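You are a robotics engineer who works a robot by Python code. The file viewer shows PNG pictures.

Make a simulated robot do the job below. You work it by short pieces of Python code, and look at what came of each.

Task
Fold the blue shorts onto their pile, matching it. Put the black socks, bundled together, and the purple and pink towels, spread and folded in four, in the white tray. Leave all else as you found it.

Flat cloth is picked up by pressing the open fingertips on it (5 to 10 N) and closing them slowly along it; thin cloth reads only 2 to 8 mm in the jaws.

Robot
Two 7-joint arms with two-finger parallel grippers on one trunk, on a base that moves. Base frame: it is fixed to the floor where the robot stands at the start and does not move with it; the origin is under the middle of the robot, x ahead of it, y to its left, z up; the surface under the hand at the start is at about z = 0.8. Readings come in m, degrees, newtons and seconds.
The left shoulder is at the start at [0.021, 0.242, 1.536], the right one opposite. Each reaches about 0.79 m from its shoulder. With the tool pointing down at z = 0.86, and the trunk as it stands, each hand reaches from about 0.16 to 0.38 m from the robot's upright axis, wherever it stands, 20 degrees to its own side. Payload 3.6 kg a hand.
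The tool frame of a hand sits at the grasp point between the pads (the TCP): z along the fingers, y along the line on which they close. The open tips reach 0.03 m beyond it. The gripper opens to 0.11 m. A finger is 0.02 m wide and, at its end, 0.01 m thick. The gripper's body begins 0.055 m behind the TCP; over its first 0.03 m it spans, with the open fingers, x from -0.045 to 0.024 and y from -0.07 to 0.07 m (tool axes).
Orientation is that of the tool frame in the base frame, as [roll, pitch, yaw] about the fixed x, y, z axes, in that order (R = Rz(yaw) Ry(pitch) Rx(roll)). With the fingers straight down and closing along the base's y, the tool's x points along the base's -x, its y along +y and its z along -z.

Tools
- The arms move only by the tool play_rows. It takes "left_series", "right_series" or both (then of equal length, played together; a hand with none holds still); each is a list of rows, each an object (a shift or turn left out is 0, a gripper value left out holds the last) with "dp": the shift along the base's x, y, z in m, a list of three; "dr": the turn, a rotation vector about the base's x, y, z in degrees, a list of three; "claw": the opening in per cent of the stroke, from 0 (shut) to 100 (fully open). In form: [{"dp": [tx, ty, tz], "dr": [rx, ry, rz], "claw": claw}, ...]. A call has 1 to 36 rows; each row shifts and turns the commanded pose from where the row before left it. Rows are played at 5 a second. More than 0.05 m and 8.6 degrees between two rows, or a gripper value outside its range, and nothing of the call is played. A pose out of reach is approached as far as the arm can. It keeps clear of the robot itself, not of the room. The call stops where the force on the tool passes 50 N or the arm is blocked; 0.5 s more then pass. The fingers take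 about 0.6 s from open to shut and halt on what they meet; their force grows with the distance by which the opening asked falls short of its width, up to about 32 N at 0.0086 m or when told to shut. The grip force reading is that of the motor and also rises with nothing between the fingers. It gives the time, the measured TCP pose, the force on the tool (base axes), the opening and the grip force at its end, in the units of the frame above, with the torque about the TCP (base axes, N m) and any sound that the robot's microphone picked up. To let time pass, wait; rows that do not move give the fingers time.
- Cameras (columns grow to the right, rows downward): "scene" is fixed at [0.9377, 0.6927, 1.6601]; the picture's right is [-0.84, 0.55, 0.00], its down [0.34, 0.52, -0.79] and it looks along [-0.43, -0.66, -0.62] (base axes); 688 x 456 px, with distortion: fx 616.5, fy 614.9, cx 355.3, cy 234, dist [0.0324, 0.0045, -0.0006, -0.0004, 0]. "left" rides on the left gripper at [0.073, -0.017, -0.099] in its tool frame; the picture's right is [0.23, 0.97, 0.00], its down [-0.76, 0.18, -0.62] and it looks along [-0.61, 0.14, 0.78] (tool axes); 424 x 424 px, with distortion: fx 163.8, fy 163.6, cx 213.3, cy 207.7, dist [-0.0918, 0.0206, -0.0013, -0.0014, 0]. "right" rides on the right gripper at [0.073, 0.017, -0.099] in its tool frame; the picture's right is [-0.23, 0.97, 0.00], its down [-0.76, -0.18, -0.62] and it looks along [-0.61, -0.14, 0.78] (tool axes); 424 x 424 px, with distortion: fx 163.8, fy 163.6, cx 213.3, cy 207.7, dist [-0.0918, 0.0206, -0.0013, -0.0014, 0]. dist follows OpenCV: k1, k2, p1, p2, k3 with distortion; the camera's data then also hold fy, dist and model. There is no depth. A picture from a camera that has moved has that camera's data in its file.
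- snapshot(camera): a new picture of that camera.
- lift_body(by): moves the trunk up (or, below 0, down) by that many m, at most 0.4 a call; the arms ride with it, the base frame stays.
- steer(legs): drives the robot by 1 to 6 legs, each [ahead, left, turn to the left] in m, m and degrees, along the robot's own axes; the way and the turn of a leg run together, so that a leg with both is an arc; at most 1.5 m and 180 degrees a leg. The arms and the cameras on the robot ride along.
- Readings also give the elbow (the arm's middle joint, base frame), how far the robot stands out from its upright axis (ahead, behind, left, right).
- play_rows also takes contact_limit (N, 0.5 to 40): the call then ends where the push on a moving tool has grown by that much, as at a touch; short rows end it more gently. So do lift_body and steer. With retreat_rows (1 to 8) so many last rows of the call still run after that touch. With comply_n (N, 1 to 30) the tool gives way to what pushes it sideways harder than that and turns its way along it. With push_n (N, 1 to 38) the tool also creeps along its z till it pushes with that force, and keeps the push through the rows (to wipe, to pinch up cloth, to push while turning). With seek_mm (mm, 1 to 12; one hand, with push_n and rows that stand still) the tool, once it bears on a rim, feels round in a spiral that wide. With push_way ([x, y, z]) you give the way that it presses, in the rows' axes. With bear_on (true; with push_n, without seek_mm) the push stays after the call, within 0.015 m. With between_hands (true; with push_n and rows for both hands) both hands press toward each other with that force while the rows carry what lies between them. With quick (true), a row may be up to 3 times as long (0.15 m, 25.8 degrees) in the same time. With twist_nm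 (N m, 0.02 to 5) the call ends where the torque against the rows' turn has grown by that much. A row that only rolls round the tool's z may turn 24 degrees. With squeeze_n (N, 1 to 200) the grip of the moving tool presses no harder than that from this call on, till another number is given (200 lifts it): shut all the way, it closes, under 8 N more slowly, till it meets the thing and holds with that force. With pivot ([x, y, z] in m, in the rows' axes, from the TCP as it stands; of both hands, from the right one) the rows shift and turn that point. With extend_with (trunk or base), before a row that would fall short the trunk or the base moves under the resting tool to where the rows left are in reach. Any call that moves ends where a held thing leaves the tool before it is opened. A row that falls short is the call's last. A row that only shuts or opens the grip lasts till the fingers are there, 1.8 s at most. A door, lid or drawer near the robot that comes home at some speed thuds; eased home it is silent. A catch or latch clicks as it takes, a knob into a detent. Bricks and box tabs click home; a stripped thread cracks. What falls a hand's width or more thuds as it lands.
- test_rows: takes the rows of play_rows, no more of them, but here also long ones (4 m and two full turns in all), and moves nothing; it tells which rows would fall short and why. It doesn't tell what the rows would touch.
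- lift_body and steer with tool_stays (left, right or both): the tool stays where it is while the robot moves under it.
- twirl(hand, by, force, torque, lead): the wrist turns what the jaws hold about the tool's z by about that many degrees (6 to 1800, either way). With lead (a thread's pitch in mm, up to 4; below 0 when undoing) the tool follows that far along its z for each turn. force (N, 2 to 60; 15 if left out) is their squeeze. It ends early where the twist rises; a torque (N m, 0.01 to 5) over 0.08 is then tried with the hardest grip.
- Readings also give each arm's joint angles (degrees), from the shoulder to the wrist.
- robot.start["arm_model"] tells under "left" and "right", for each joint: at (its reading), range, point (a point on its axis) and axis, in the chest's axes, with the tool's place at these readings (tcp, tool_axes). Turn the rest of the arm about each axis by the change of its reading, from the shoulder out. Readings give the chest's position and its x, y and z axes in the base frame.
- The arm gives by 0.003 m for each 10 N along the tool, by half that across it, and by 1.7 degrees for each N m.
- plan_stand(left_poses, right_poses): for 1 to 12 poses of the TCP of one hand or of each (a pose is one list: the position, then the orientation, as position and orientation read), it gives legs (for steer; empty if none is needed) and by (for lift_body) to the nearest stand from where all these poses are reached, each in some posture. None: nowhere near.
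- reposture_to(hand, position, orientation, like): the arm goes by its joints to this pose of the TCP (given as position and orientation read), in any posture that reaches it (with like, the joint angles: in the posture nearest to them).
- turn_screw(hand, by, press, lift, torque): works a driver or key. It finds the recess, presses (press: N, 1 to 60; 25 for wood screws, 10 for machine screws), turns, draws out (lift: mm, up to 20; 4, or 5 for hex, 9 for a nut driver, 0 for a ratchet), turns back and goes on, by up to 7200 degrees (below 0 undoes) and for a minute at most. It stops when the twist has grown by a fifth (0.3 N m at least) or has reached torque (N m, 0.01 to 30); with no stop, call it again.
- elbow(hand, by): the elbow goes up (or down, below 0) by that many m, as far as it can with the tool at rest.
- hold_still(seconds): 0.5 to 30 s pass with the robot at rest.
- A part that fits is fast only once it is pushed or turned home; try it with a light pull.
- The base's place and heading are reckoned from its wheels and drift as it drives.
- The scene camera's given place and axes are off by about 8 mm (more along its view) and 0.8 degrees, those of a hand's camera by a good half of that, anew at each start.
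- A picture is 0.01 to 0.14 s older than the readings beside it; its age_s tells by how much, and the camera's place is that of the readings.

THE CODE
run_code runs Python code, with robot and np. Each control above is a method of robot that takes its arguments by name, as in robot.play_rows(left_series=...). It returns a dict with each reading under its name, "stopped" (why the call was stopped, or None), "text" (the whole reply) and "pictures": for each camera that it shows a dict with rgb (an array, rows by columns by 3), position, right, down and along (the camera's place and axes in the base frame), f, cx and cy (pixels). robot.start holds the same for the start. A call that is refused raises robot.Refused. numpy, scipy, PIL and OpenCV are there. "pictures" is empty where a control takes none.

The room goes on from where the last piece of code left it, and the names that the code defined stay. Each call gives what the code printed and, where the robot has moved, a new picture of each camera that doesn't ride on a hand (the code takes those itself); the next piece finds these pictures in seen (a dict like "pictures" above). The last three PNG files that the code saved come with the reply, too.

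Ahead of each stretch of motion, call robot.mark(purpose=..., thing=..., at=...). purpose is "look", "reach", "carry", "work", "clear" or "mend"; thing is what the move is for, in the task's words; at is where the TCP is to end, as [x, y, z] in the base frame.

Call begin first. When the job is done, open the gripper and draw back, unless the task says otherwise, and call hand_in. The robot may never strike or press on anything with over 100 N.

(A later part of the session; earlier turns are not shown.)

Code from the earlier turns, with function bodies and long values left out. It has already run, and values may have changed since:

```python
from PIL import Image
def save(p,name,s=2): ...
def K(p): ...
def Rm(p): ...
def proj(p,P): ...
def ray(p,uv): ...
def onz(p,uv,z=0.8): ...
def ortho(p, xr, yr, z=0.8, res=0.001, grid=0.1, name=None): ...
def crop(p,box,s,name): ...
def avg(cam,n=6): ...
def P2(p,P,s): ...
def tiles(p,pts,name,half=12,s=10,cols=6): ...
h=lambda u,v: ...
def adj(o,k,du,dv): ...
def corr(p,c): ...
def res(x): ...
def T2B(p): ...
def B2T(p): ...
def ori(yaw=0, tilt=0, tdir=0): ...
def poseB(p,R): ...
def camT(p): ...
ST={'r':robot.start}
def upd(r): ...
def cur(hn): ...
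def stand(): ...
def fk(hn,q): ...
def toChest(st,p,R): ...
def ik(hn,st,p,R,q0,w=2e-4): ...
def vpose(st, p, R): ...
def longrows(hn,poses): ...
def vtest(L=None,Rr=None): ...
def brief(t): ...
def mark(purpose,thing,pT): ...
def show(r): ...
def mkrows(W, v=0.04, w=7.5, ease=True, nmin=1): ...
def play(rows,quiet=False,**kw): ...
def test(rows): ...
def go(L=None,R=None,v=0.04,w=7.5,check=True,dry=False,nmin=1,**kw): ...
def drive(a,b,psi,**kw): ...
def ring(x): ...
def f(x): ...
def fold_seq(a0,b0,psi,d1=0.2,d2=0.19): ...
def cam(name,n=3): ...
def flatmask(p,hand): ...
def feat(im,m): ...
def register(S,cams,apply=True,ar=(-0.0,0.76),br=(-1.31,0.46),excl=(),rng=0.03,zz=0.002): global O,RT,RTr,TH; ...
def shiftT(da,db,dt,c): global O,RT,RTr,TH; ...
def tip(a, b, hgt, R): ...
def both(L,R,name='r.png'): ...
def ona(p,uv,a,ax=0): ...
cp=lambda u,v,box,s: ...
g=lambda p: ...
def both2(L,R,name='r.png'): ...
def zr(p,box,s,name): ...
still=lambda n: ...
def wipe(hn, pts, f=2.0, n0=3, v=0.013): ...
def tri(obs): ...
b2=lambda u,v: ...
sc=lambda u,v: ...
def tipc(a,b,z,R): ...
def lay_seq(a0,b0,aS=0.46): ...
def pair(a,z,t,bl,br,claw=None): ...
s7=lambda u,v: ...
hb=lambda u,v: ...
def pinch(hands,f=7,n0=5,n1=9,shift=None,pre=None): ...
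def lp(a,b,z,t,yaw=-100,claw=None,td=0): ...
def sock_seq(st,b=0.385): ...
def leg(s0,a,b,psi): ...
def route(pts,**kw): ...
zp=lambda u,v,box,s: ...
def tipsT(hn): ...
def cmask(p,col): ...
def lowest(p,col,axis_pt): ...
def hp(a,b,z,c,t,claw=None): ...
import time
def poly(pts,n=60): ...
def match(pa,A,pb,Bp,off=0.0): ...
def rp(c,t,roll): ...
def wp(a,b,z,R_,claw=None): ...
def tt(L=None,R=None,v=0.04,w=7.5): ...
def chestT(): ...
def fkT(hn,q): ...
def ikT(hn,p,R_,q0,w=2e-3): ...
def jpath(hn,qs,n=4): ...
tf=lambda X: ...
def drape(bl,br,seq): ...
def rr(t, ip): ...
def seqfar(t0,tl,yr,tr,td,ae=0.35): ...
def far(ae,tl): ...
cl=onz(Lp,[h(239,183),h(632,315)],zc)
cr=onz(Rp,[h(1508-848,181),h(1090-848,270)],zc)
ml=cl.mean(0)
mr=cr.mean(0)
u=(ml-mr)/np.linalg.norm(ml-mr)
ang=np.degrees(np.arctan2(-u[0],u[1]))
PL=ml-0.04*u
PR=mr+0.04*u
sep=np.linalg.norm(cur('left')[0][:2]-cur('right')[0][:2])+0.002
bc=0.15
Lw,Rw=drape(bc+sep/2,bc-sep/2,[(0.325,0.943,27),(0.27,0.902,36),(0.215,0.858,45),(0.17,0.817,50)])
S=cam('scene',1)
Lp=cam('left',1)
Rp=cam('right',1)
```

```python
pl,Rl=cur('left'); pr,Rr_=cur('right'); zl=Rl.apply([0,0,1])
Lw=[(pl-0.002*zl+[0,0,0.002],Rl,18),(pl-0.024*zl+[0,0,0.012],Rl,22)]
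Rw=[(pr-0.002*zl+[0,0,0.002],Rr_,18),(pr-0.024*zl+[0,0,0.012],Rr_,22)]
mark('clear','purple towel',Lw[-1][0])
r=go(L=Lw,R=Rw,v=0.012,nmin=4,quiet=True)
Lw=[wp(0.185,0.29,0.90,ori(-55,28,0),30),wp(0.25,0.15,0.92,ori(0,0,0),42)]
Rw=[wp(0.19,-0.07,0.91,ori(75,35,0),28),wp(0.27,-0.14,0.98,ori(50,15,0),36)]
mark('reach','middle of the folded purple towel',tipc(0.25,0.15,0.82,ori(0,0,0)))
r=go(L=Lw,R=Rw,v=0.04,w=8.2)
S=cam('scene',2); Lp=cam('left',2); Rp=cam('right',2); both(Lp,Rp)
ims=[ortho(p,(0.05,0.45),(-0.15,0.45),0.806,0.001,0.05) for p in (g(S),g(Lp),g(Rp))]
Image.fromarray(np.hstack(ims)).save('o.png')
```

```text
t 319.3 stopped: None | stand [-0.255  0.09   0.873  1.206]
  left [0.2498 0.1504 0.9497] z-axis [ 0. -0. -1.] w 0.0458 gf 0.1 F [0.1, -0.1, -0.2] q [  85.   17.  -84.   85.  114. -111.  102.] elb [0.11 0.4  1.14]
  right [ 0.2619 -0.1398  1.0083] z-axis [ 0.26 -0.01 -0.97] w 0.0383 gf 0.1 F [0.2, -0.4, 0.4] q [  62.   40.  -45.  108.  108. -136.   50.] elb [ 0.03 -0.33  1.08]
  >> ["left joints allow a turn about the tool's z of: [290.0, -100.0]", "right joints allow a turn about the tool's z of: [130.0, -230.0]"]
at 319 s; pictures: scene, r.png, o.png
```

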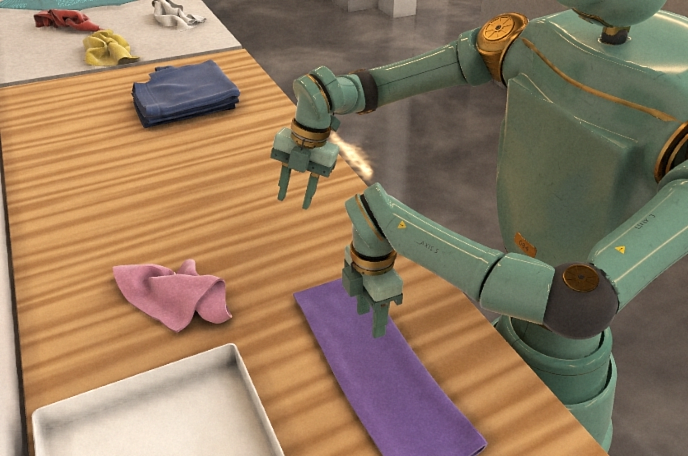

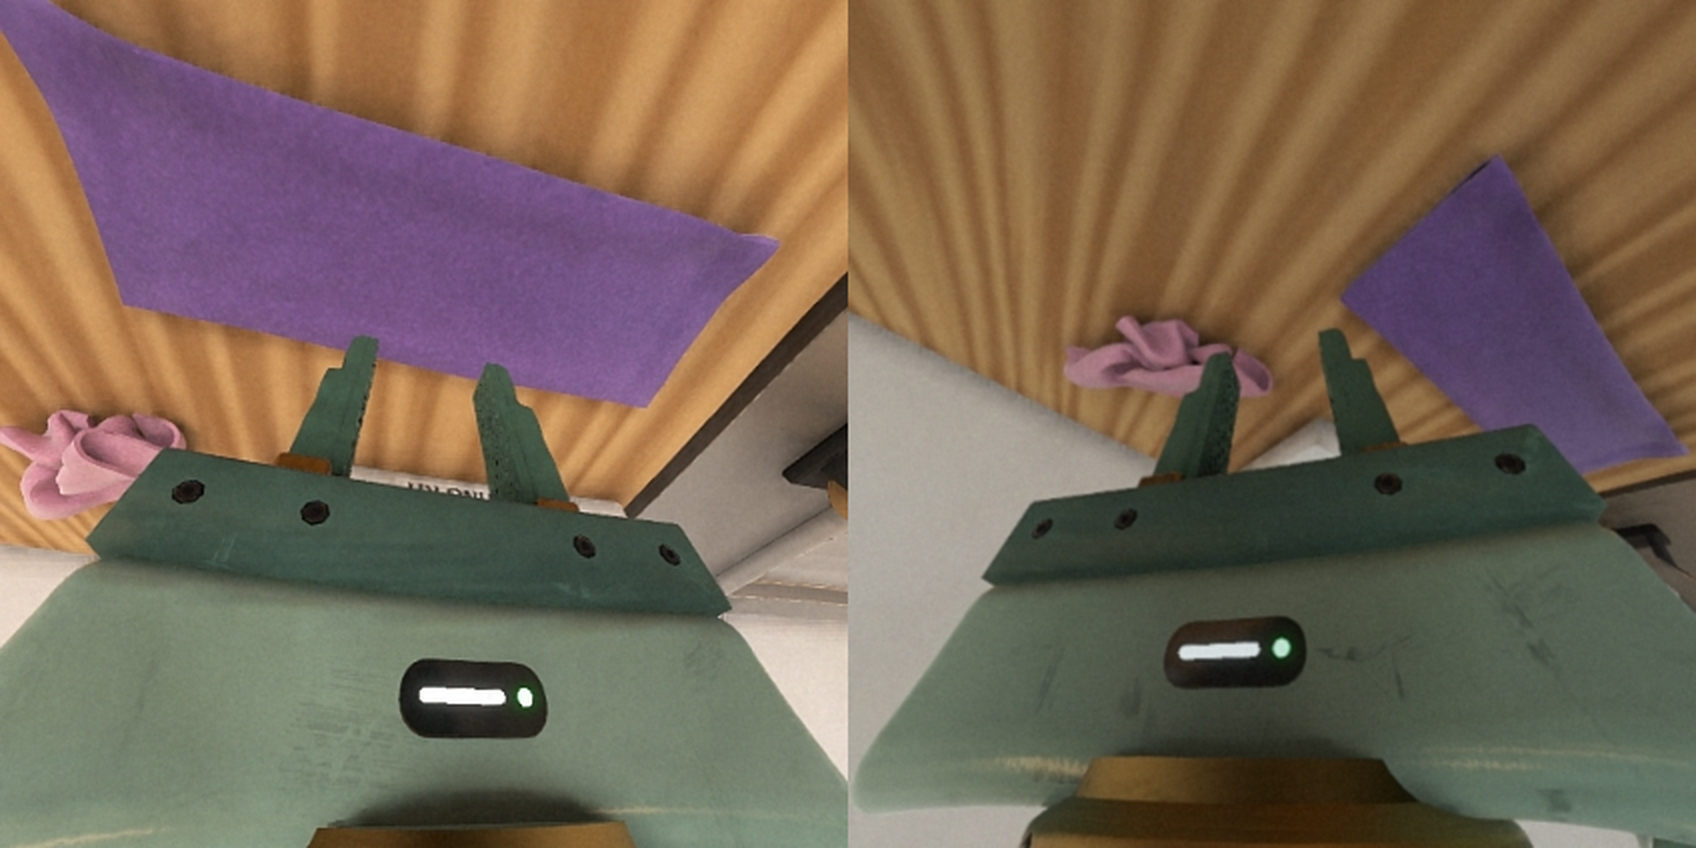

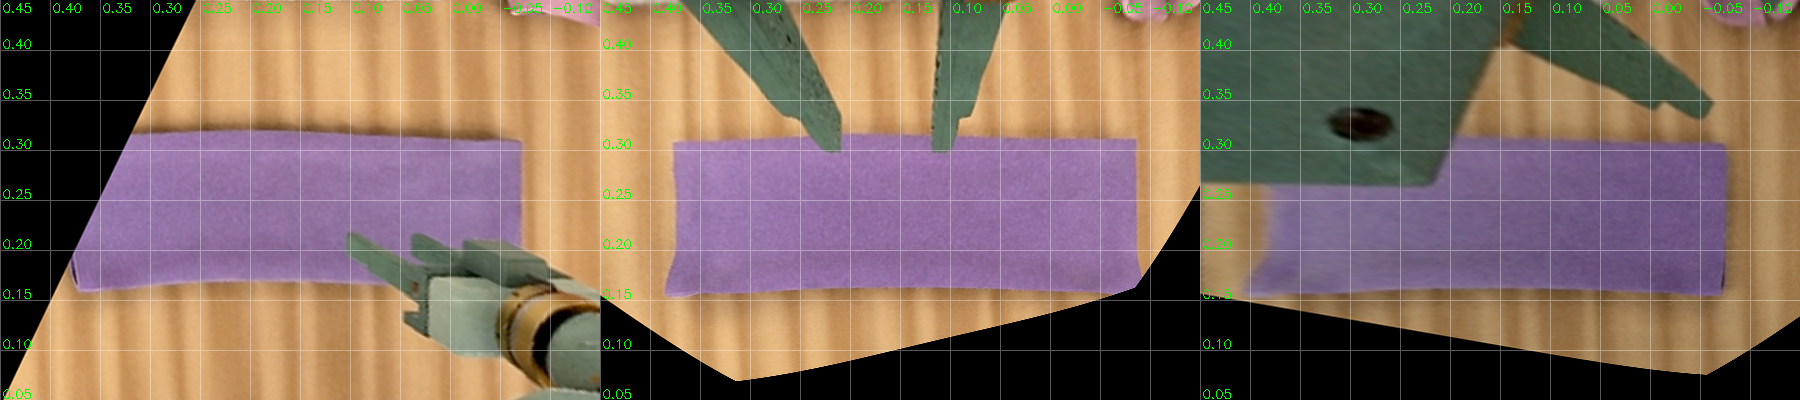

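```python
Lw=[wp(0.238,0.147,0.820,ori(0,0,0),48)]
mark('reach','middle of the folded purple towel',Lw[-1][0])
r=go(L=Lw,v=0.035,quiet=True)
mark('work','purple towel: pinch its middle',tipc(0.238,0.147,0.803,ori(0,0,0)))
r=pinch(['left'],10)
S=cam('scene',1); Lp=cam('left',1); save(g(Lp),'l.png',2); crop(g(S),(270,230,520,456),4,'s.png')
```

```text
t 324.1 stopped: None | stand [-0.255  0.09   0.873  1.205]
  left [0.2378 0.1464 0.837 ] z-axis [ 0.  0. -1.] w 0.0087 gf 27.8 F [-0.6, 0.9, 9.4] q [  72.   15.  -85.   79.   97. -101.   94.] elb [0.09 0.39 1.07]
  right [ 0.2609 -0.1398  1.0089] z-axis [ 0.26 -0.01 -0.97] w 0.0383 gf 0.0 F [-0.1, -0.3, 0.5] q [  62.   40.  -45.  108.  108. -136.   50.] elb [ 0.03 -0.33  1.08]
  >> ["left joints allow a turn about the tool's z of: [260.0, -80.0]"]
at 324 s; pictures: scene, l.png, s.png
```

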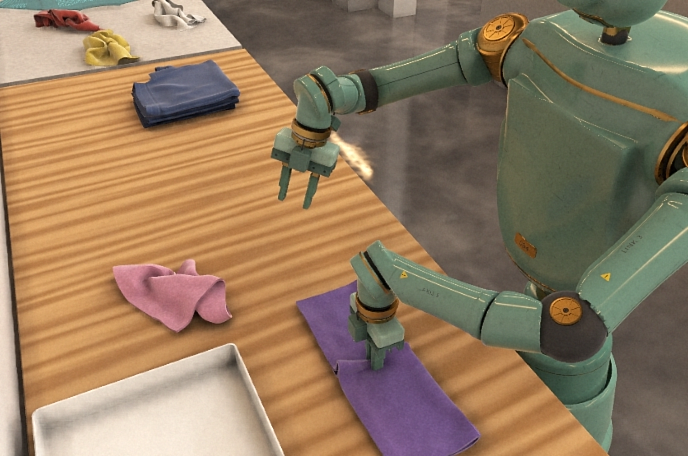

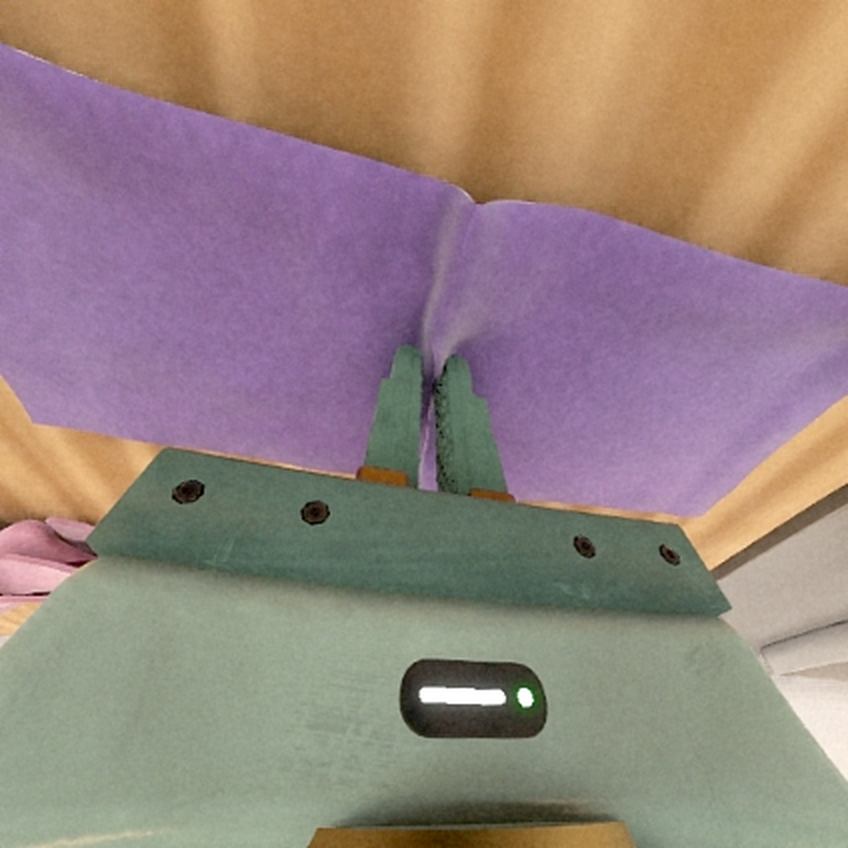

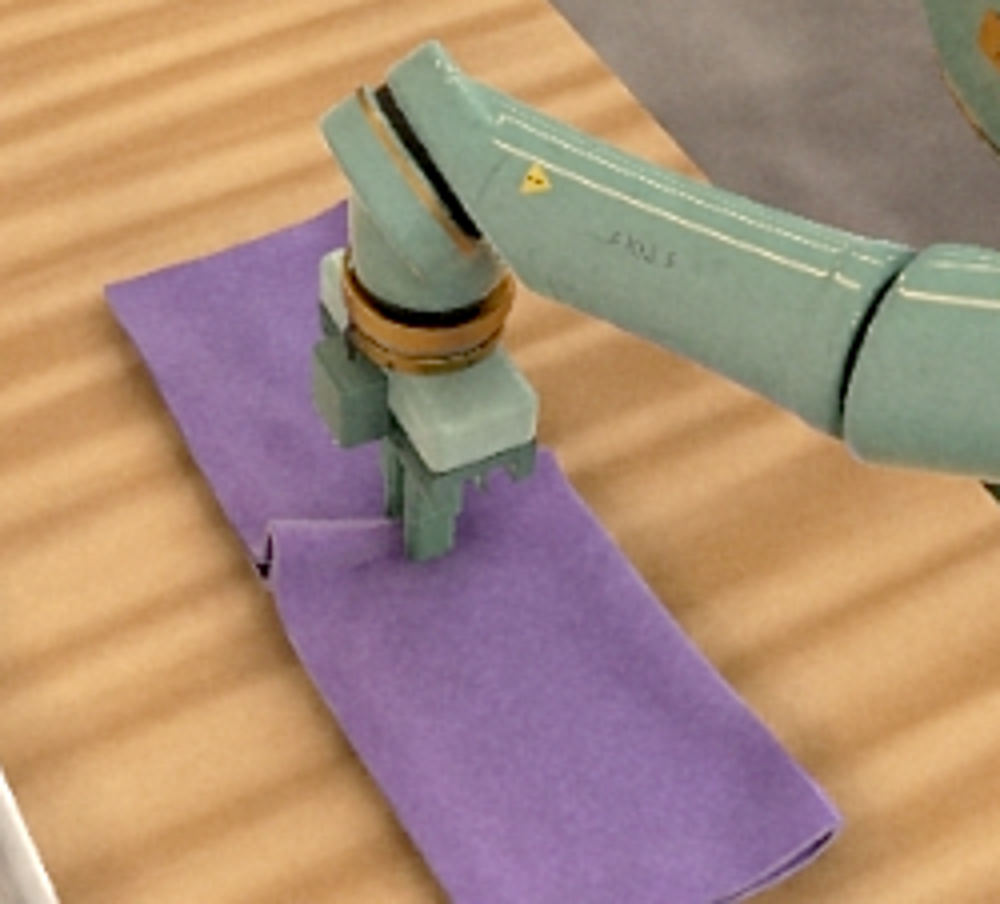

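```python
Lw=[wp(0.238,0.147,0.90,ori(0,0,0),0),wp(0.25,0.16,1.02,ori(-10,3,0),0),wp(0.33,0.22,1.085,ori(-50,15,0),0),wp(0.42,0.245,1.10,ori(-90,30,0),0)]
mark('carry','purple towel: fold it in four and take it to the white tray',Lw[-1][0])
r=go(L=Lw,v=0.026,w=6.5)
time.sleep(0.5)
S=cam('scene',1); Lp=cam('left',1); Rp=cam('right',1); save(g(S),'s.png',2); both(Lp,Rp)
for a0 in (-0.135,-0.15):
  for af,t in ((0.74,45),(0.73,50),(0.74,60),(0.72,45)):
    st=(a0,0.09,0,1.206)
    print(a0,af,t,brief(vtest([(st,)+wp(a,0.245,z,ori(-90,tl,0))[:2] for a,z,tl in ((0.55,1.10,30),(af,1.08,t),(af-0.01,1.01,t),(0.62,0.92,47),(0.52,0.83,45))])))
```

```text
t 329.0 stopped: None | stand [-0.255  0.09   0.873  1.205]
  left [0.4051 0.2452 1.1211] z-axis [ 0.5   0.   -0.87] w 0.0078 gf 24.9 F [0.2, 0.0, -0.7] q [  88.   18.  -55.   73.   87. -116.  -10.] elb [0.11 0.41 1.17]
  right [ 0.2621 -0.1398  1.0082] z-axis [ 0.26 -0.01 -0.97] w 0.0383 gf 0.0 F [0.0, -0.3, 0.5] q [  62.   40.  -45.  108.  108. -136.   50.] elb [ 0.03 -0.33  1.08]
  >> ["left joints allow a turn about the tool's z of: [160.0, -180.0]"]
-0.135 0.74 45 l row 2, 3, 4 the arm is stretched 0.073/6.0
-0.135 0.73 50 l row 2, 3 the arm is stretched 0.045/5.0
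-0.135 0.74 60 l row 2, 3 the arm is stretched 0.029/5.0
-0.135 0.72 45 l row 2, 3 the arm is stretched 0.048/4.0
-0.15 0.74 45 l row 2, 3, 4 the arm is stretched 0.092/8.0
-0.15 0.73 50 l row 2, 3, 4 the arm is stretched 0.067/7.0
-0.15 0.74 60 l row 2, 3, 4 the arm is stretched 0.053/8.0
-0.15 0.72 45 l row 2, 3, 4 the arm is stretched 0.069/6.0
at 332 s; pictures: scene, s.png, r.png
```

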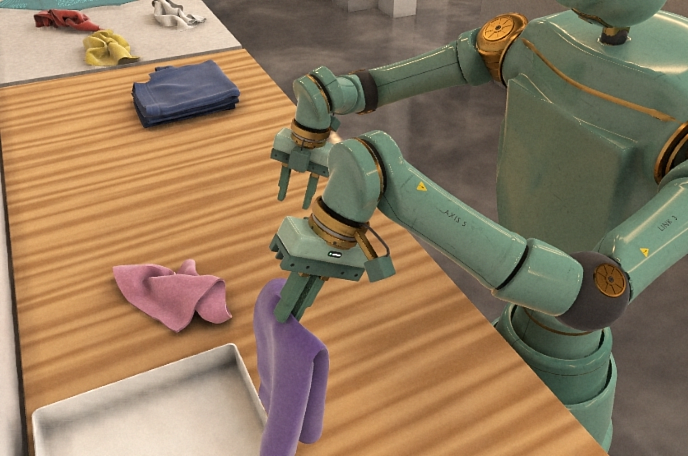

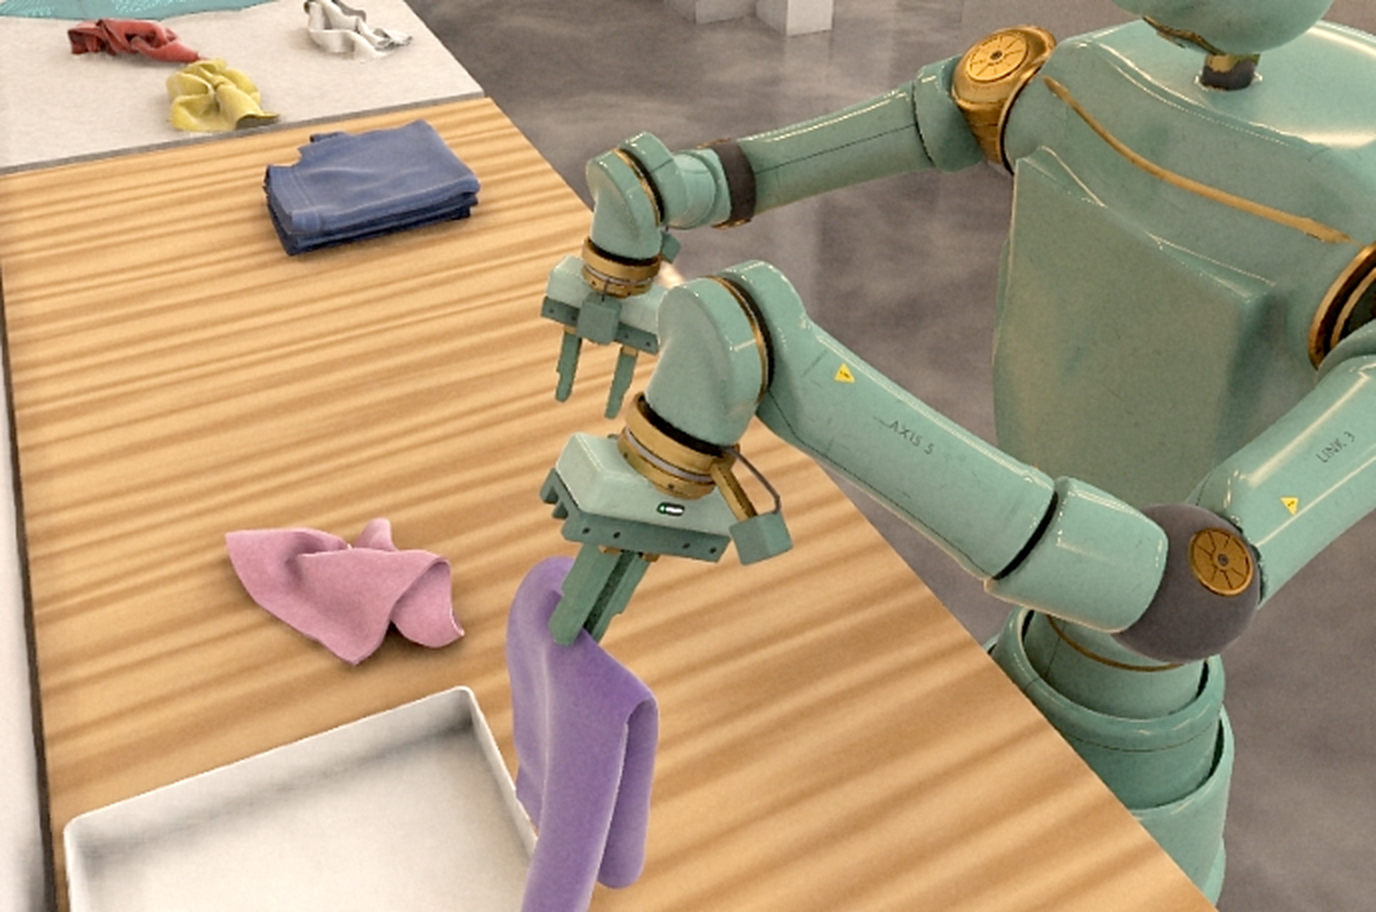

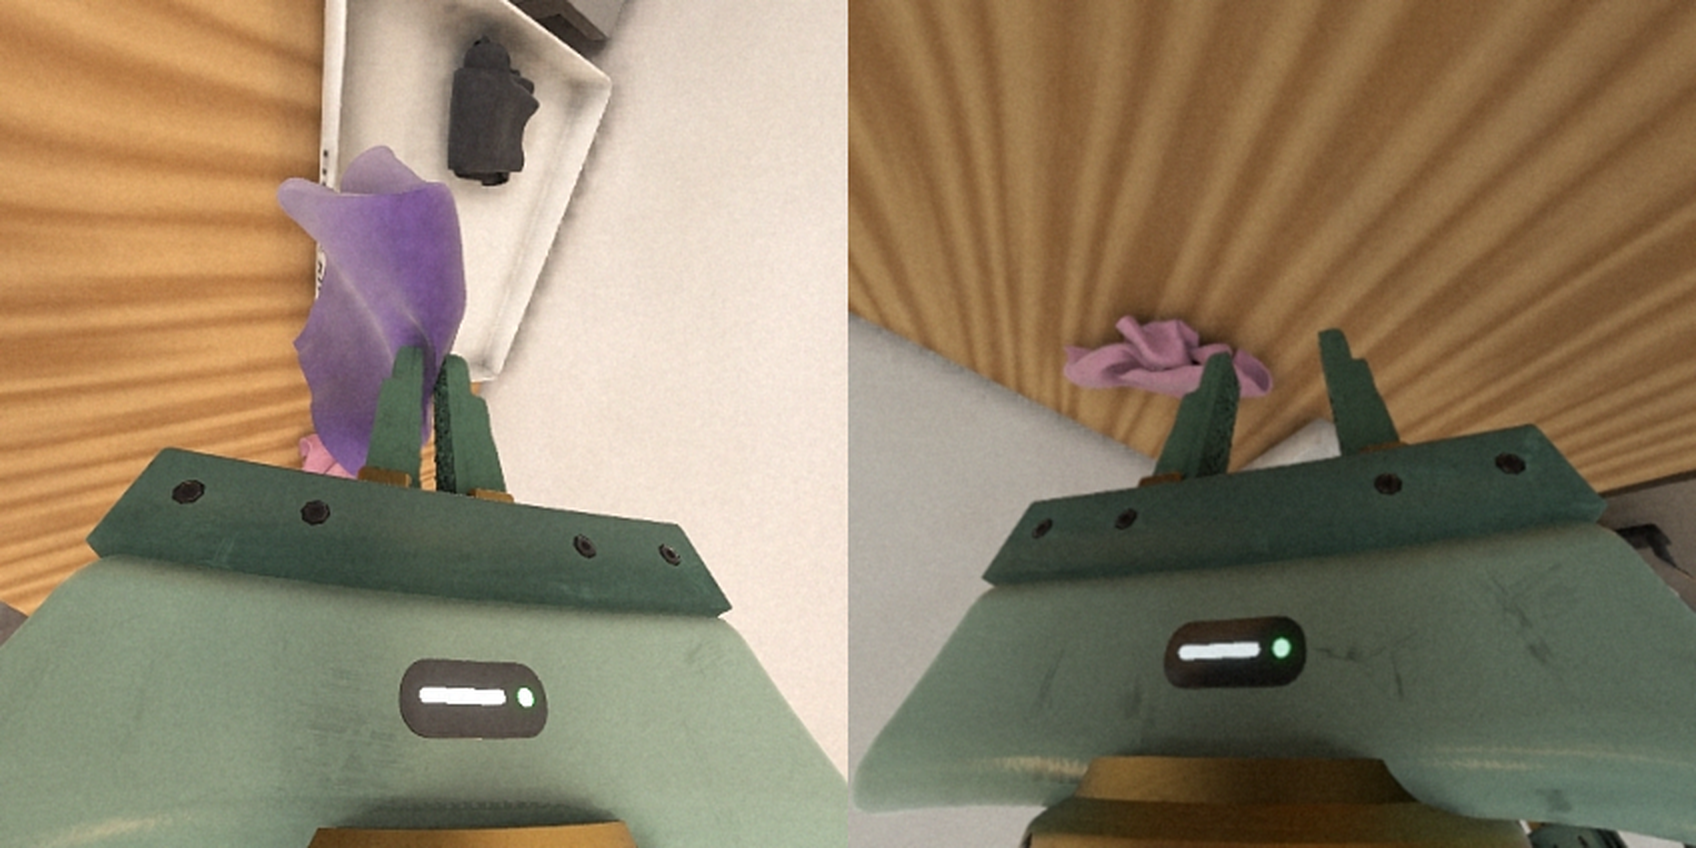

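```python
print(ST['r']['stands out'])
for a0,b0,ps in ((-0.14,0.07,-15),(-0.14,0.07,-20),(-0.145,0.06,-25)):
  for af,t in ((0.745,45),(0.745,35)):
    st=(a0,b0,ps,1.206)
    print(st,af,t,brief(vtest([(st,)+wp(a,0.245,z,ori(-90,tl,0))[:2] for a,z,tl in ((0.42,1.10,30),(af,1.09,t),(af-0.005,1.01,t),(0.62,0.92,40),(0.525,0.825,35))])))
im=ortho(g(Lp),(0.40,0.82),(0.0,0.52),0.846,0.001,0.05); im2=ortho(g(Lp),(0.40,0.82),(0.0,0.52),0.815,0.001,0.05); Image.fromarray(np.hstack([im,im2])).save('o.png')
```

```text
[0.69, 0.32, 0.4, 0.5]
(-0.14, 0.07, -15, 1.206) 0.745 45 every row is in reach
(-0.14, 0.07, -15, 1.206) 0.745 35 l row 2, 3 the arm is stretched 0.035/1.0
(-0.14, 0.07, -20, 1.206) 0.745 45 every row is in reach
(-0.14, 0.07, -20, 1.206) 0.745 35 l row 2, 3 the arm is stretched 0.014/0.0
(-0.145, 0.06, -25, 1.206) 0.745 45 every row is in reach
(-0.145, 0.06, -25, 1.206) 0.745 35 every row is in reach
at 332 s; pictures: scene, o.png
```

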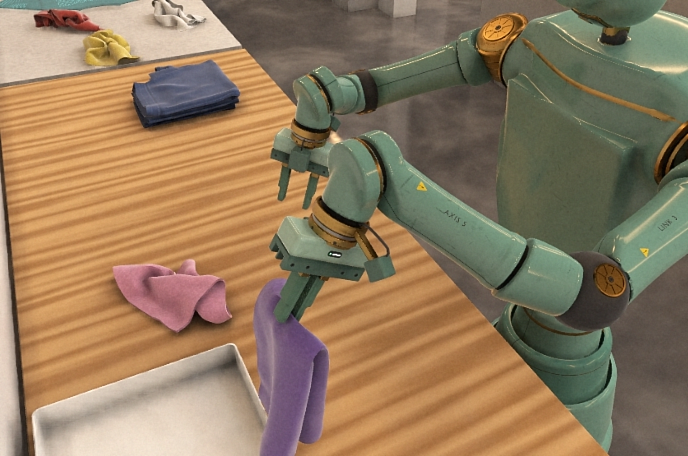

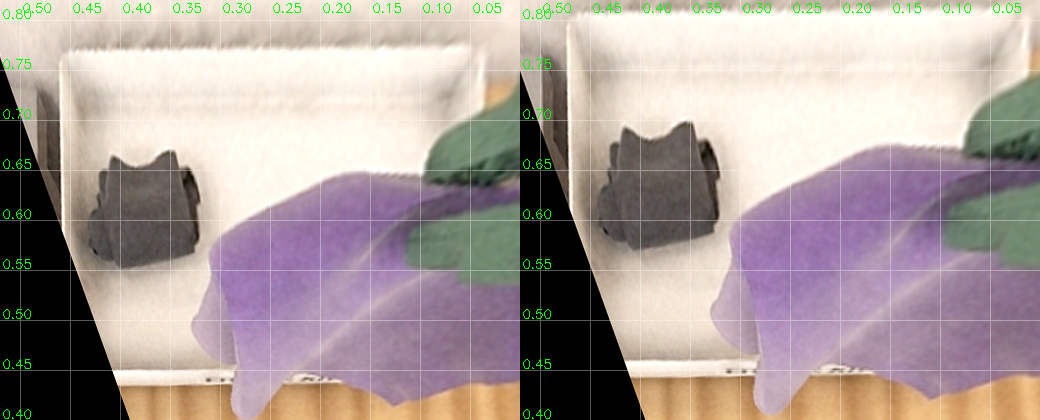

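```python
mark('carry','purple towel to the white tray',cur('left')[0])
r=drive(-0.145,0.07,-17,tool_stays='left')
S=cam('scene',1); Lp=cam('left',2); Rp=cam('right',1); both(Lp,Rp)
im=ortho(g(Lp),(0.40,0.82),(0.0,0.52),0.846,0.001,0.05); im2=ortho(g(Lp),(0.40,0.82),(0.0,0.52),0.815,0.001,0.05); Image.fromarray(np.hstack([im,im2])).save('o.png')
```

```text
t 334.9 stopped: None | stand [ -0.149   0.07  -16.527   1.205]
  left [0.4008 0.2517 1.1216] z-axis [ 0.5   0.   -0.87] w 0.0078 gf 24.7 F [0.3, -0.2, -0.6] q [  82.   65.  -54.  124.  112. -127.   23.] elb [0.21 0.5  1.18]
  right [ 0.2778 -0.3023  1.0082] z-axis [ 0.24 -0.08 -0.97] w 0.0383 gf 0.1 F [-0.1, -0.2, 0.5] q [  62.   40.  -45.  108.  108. -136.   50.] elb [ 0.   -0.42  1.08]
at 335 s; pictures: scene, r.png, o.png
```

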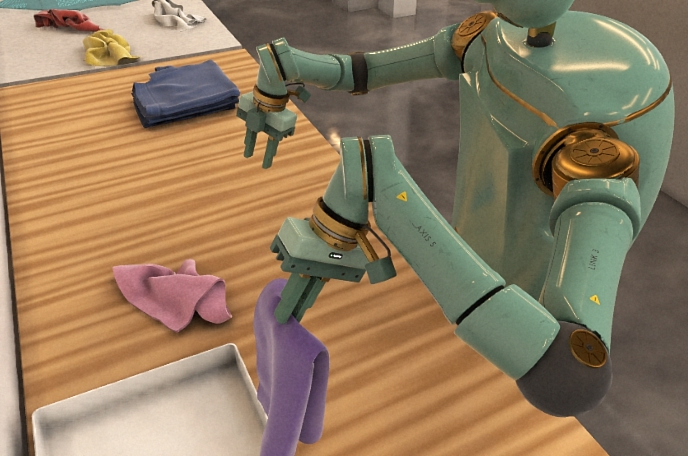

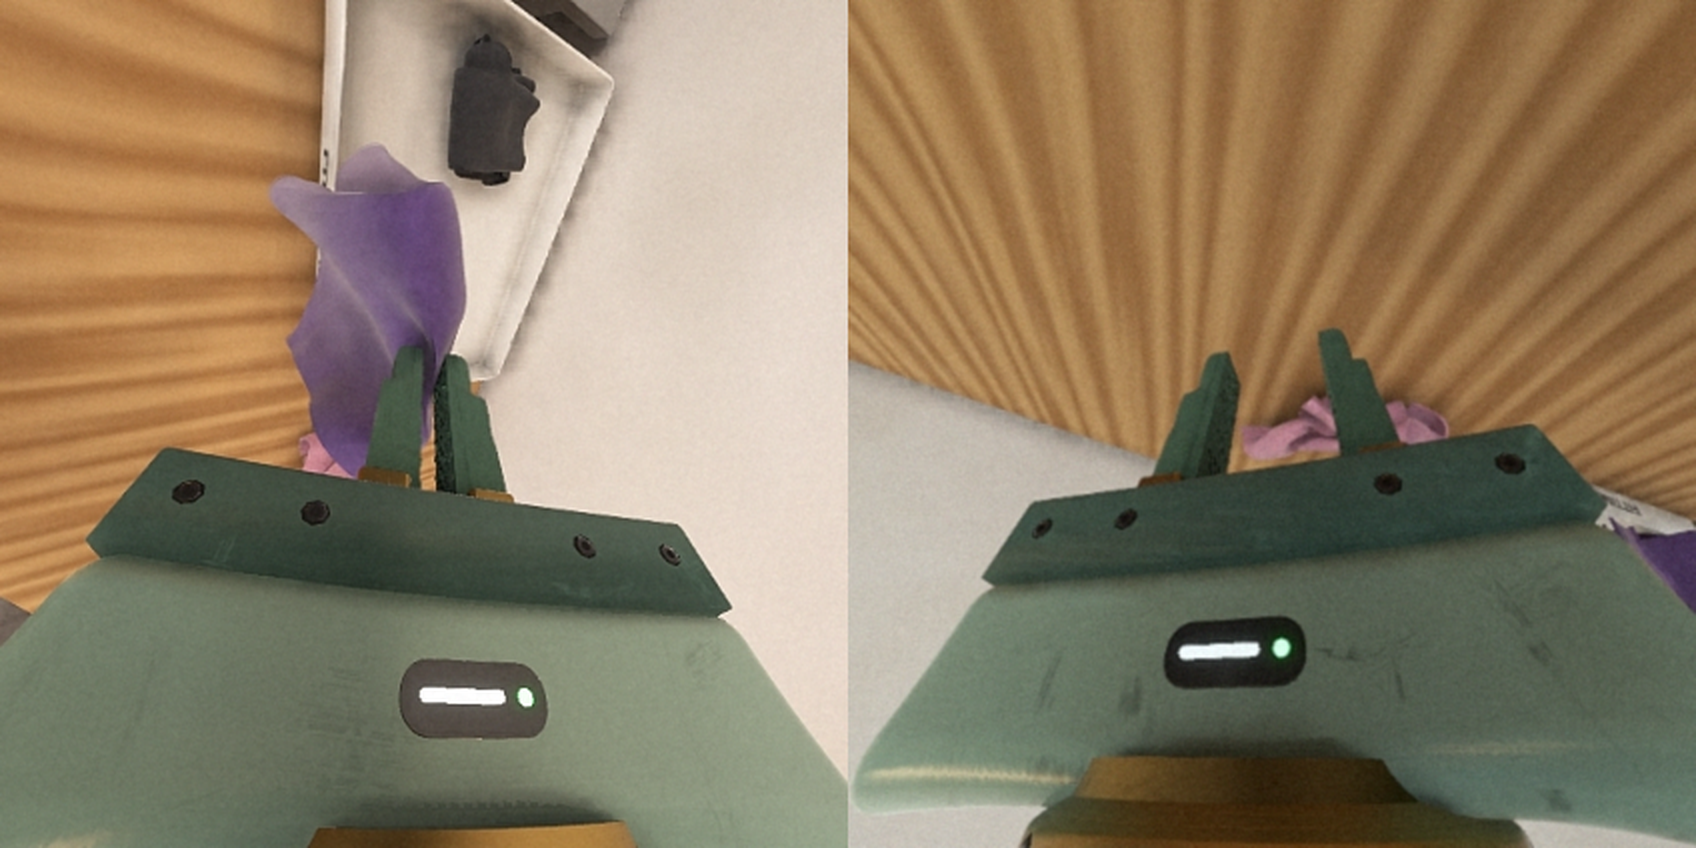

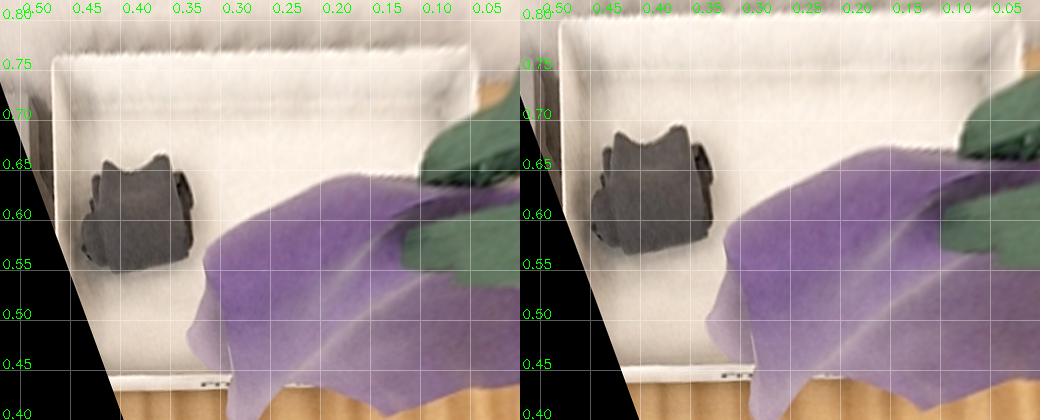

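```python
shiftT(0.012,-0.004,0,(0.5,0.25)); print(stand(),cur('left')[0])
for af in (0.745,0.735,0.725):
    L1w=[wp(0.58,0.245,1.10,ori(-90,36,0)),wp(af,0.245,1.065,ori(-90,44,0))]
    L2w=[wp(af-0.005,0.245,1.02,ori(-90,44,0)),wp(0.685,0.245,0.98,ori(-90,44,0)),wp(0.61,0.245,0.922,ori(-90,43,0)),wp(0.556,0.245,0.868,ori(-90,40,0)),wp(0.528,0.245,0.83,ori(-90,38,0))]
    t=tt(L=L1w+L2w,v=0.025); print(af,brief(t))
    if 'every row' in t: break
mark('carry','purple towel to the white tray',L2w[-1][0])
r=go(L=L1w,v=0.022)
time.sleep(0.4)
S=cam('scene',1); Lp=cam('left',1); save(g(S),'s.png',2); save(g(Lp),'l.png',2)
```

```text
(np.float64(-0.1374796360212979), np.float64(0.06635606695907881), np.float64(-16.5266563388239), 1.2049) [0.4128 0.2477 1.1216]
0.745 every row is in reach
t 339.8 stopped: None | stand [ -0.138   0.066 -16.527   1.205]
  left [0.7241 0.245  1.0863] z-axis [ 0.69 -0.   -0.72] w 0.0078 gf 24.6 F [0.4, -0.3, -0.2] q [ 91.  24. -50.  28.  60. -69. -54.] elb [0.31 0.3  1.19]
  right [ 0.29   -0.3062  1.0082] z-axis [ 0.24 -0.08 -0.97] w 0.0383 gf 0.0 F [0.0, 0.0, 0.5] q [  62.   40.  -45.  108.  108. -136.   50.] elb [ 0.01 -0.42  1.08]
  >> ["left joints allow a turn about the tool's z of: [120.0, -230.0]"]
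at 340 s; pictures: scene, s.png, l.png
```

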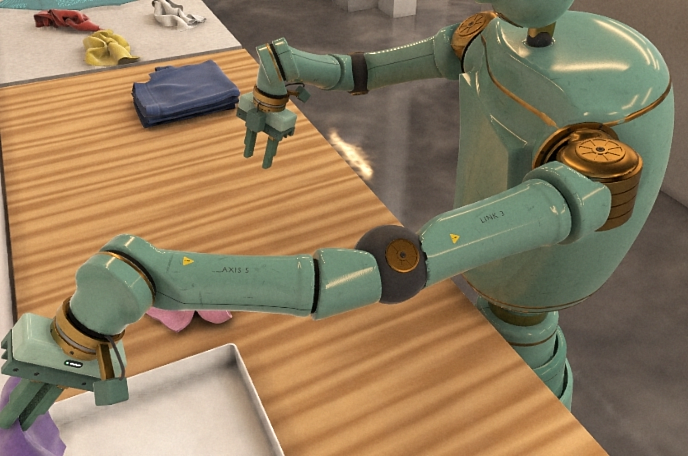

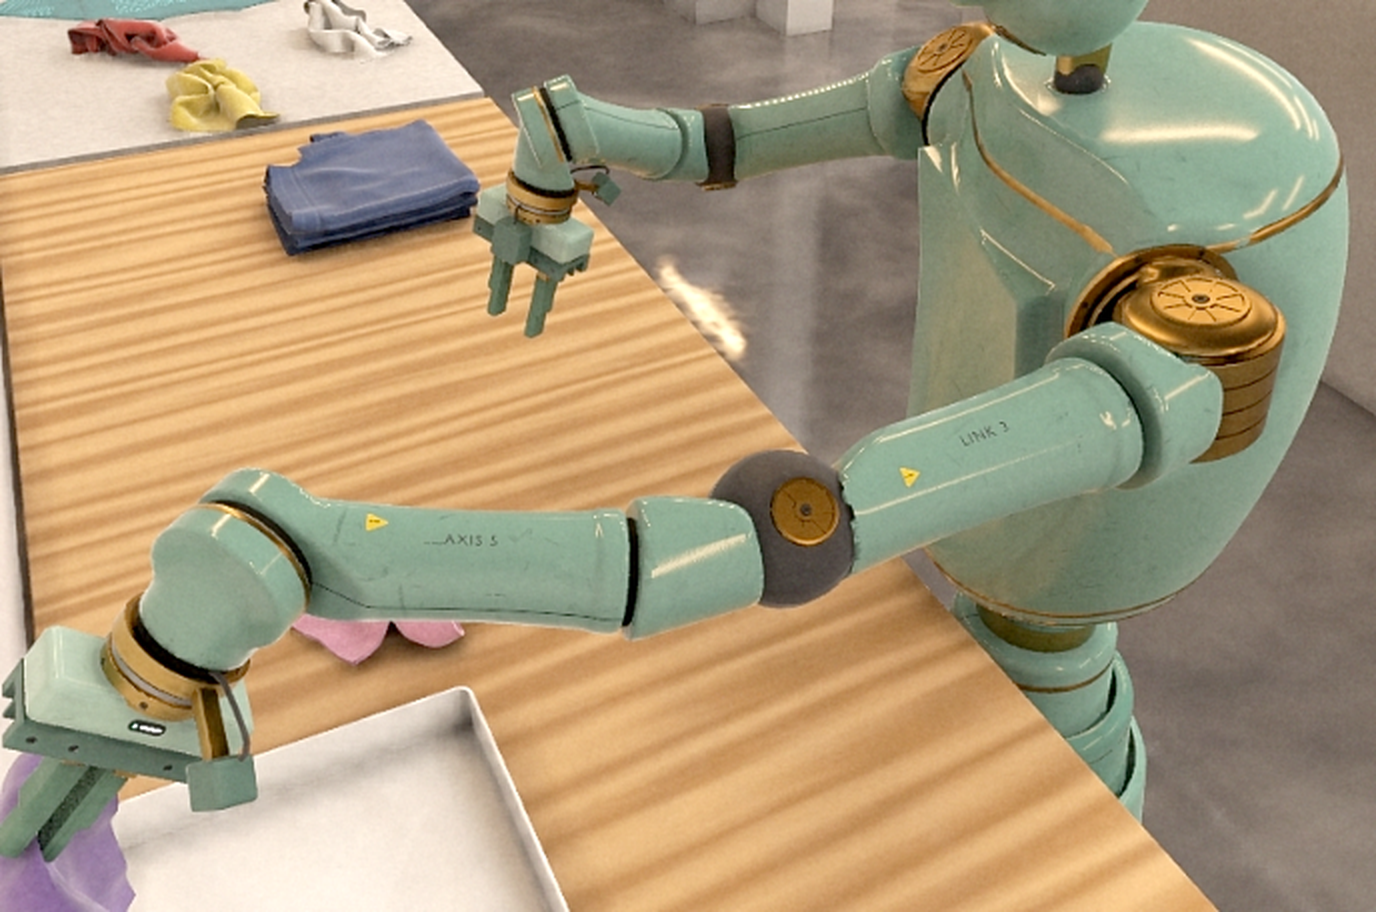

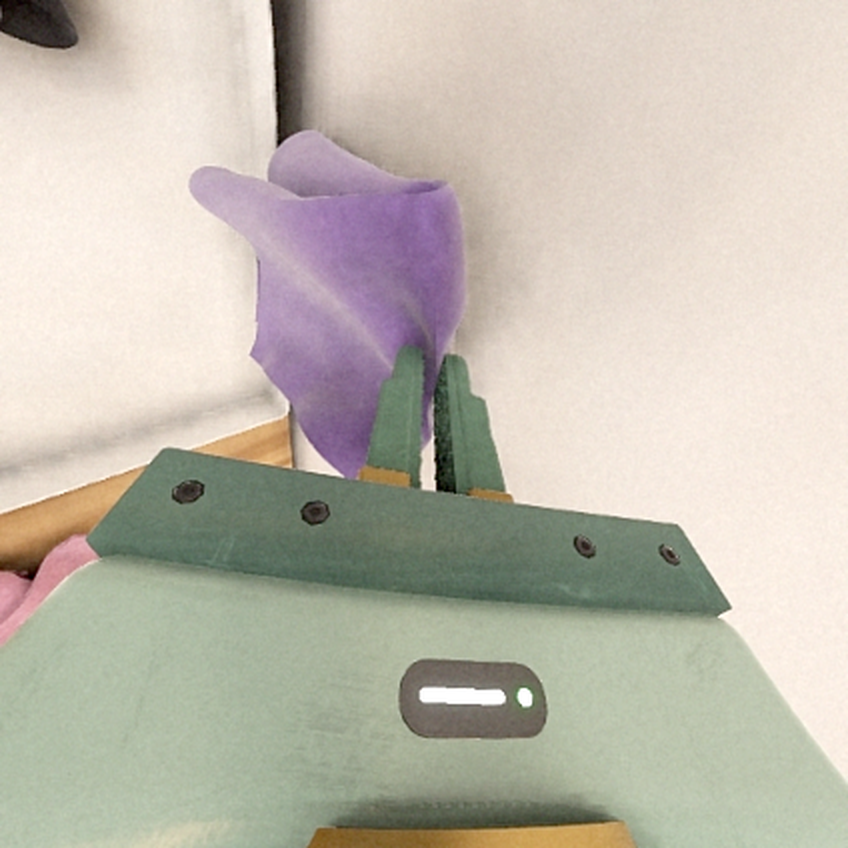

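```python
Lw=[wp(0.742,0.245,1.022,ori(-90,44,0)),wp(0.69,0.245,0.985,ori(-90,44,0)),wp(0.615,0.245,0.93,ori(-90,42,0))]
mark('carry','purple towel: lay it in the white tray',tipc(0.51,0.245,0.836,ori(-90,27,0)))
r=go(L=Lw,v=0.02)
S=cam('scene',1); Lp=cam('left',1); crop(g(S),(0,280,320,456),4,'s.png'); save(g(Lp),'l.png',2)
```

```text
t 343.2 stopped: None | stand [ -0.138   0.066 -16.527   1.204]
  left [0.5942 0.2446 0.9521] z-axis [ 0.67 -0.   -0.74] w 0.0078 gf 24.8 F [0.7, -0.3, 0.2] q [ 60.  47. -52.  85.  55. -78. -18.] elb [0.24 0.43 1.08]
  right [ 0.2899 -0.3064  1.0082] z-axis [ 0.24 -0.08 -0.97] w 0.0383 gf 0.2 F [-0.1, -0.2, 0.5] q [  63.   41.  -45.  108.  108. -136.   50.] elb [ 0.01 -0.42  1.08]
  >> ["left joints allow a turn about the tool's z of: [160.0, -270.0]"]
at 344 s; pictures: scene, s.png, l.png
```

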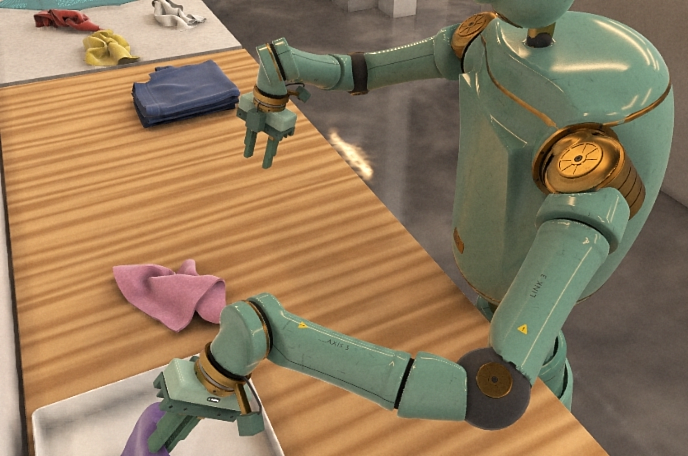

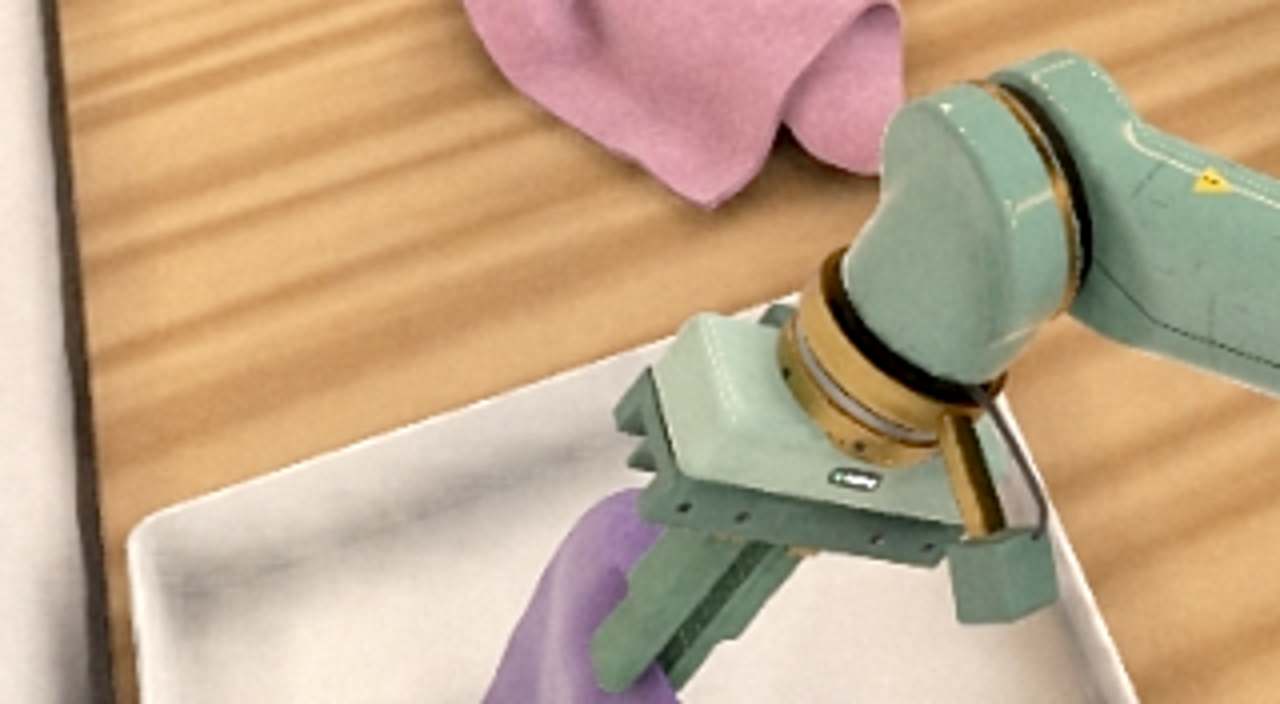

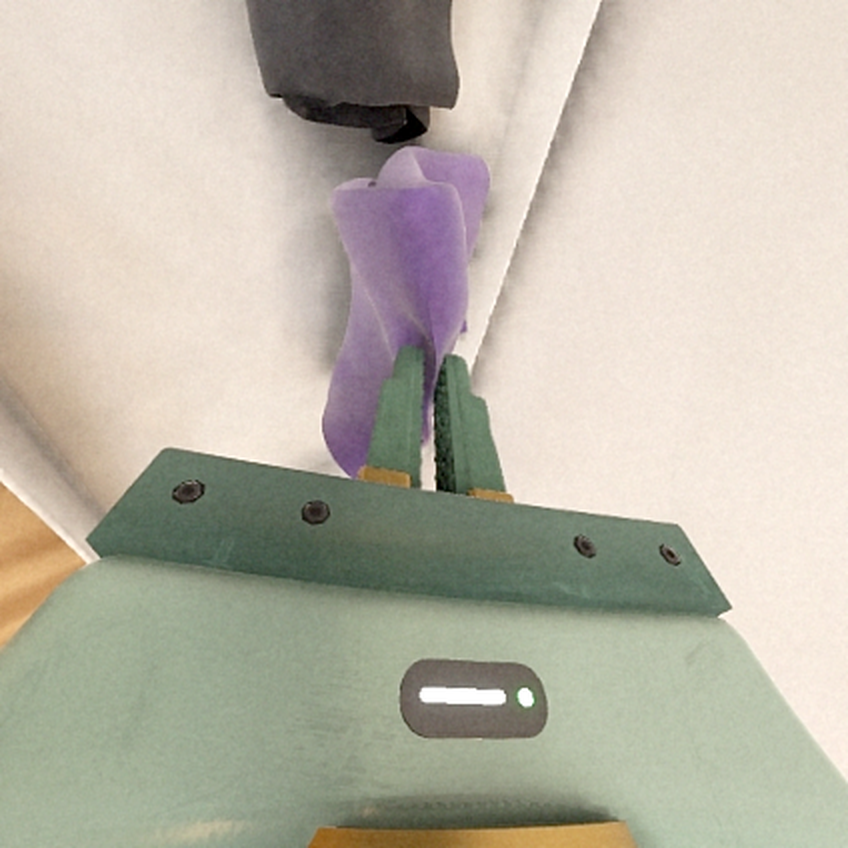

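```python
print(onz(Lp,[h(0,470),h(90,560)],0.846), onz(Lp,[h(603,0),h(474,372)],0.846))
Lw=[wp(0.548,0.245,0.877,ori(-90,35,0)),wp(0.511,0.245,0.836,ori(-90,28,0))]
r=go(L=Lw,v=0.018)
S=cam('scene',1); Lp=cam('left',1); crop(g(S),(0,280,320,456),4,'s.png'); save(g(Lp),'l.png',2)
```

```text
[[0.4576 0.1814 0.846 ]
 [0.4593 0.0988 0.846 ]] [[0.7829 0.4284 0.846 ]
 [0.7917 0.15   0.846 ]]
t 345.6 stopped: None | stand [ -0.138   0.066 -16.527   1.204]
  left [0.4971 0.245  0.8626] z-axis [ 0.46  0.   -0.89] w 0.0075 gf 23.6 F [0.3, -0.3, 0.3] q [ 50.  51. -54.  96.  64. -85.  -9.] elb [0.21 0.46 1.06]
  right [ 0.2898 -0.3065  1.0081] z-axis [ 0.24 -0.08 -0.97] w 0.0383 gf 0.0 F [-0.2, -0.2, 0.5] q [  63.   41.  -45.  108.  108. -136.   50.] elb [ 0.01 -0.42  1.08]
  >> ["left joints allow a turn about the tool's z of: [170.0, -250.0]"]
at 346 s; pictures: scene, s.png, l.png
```

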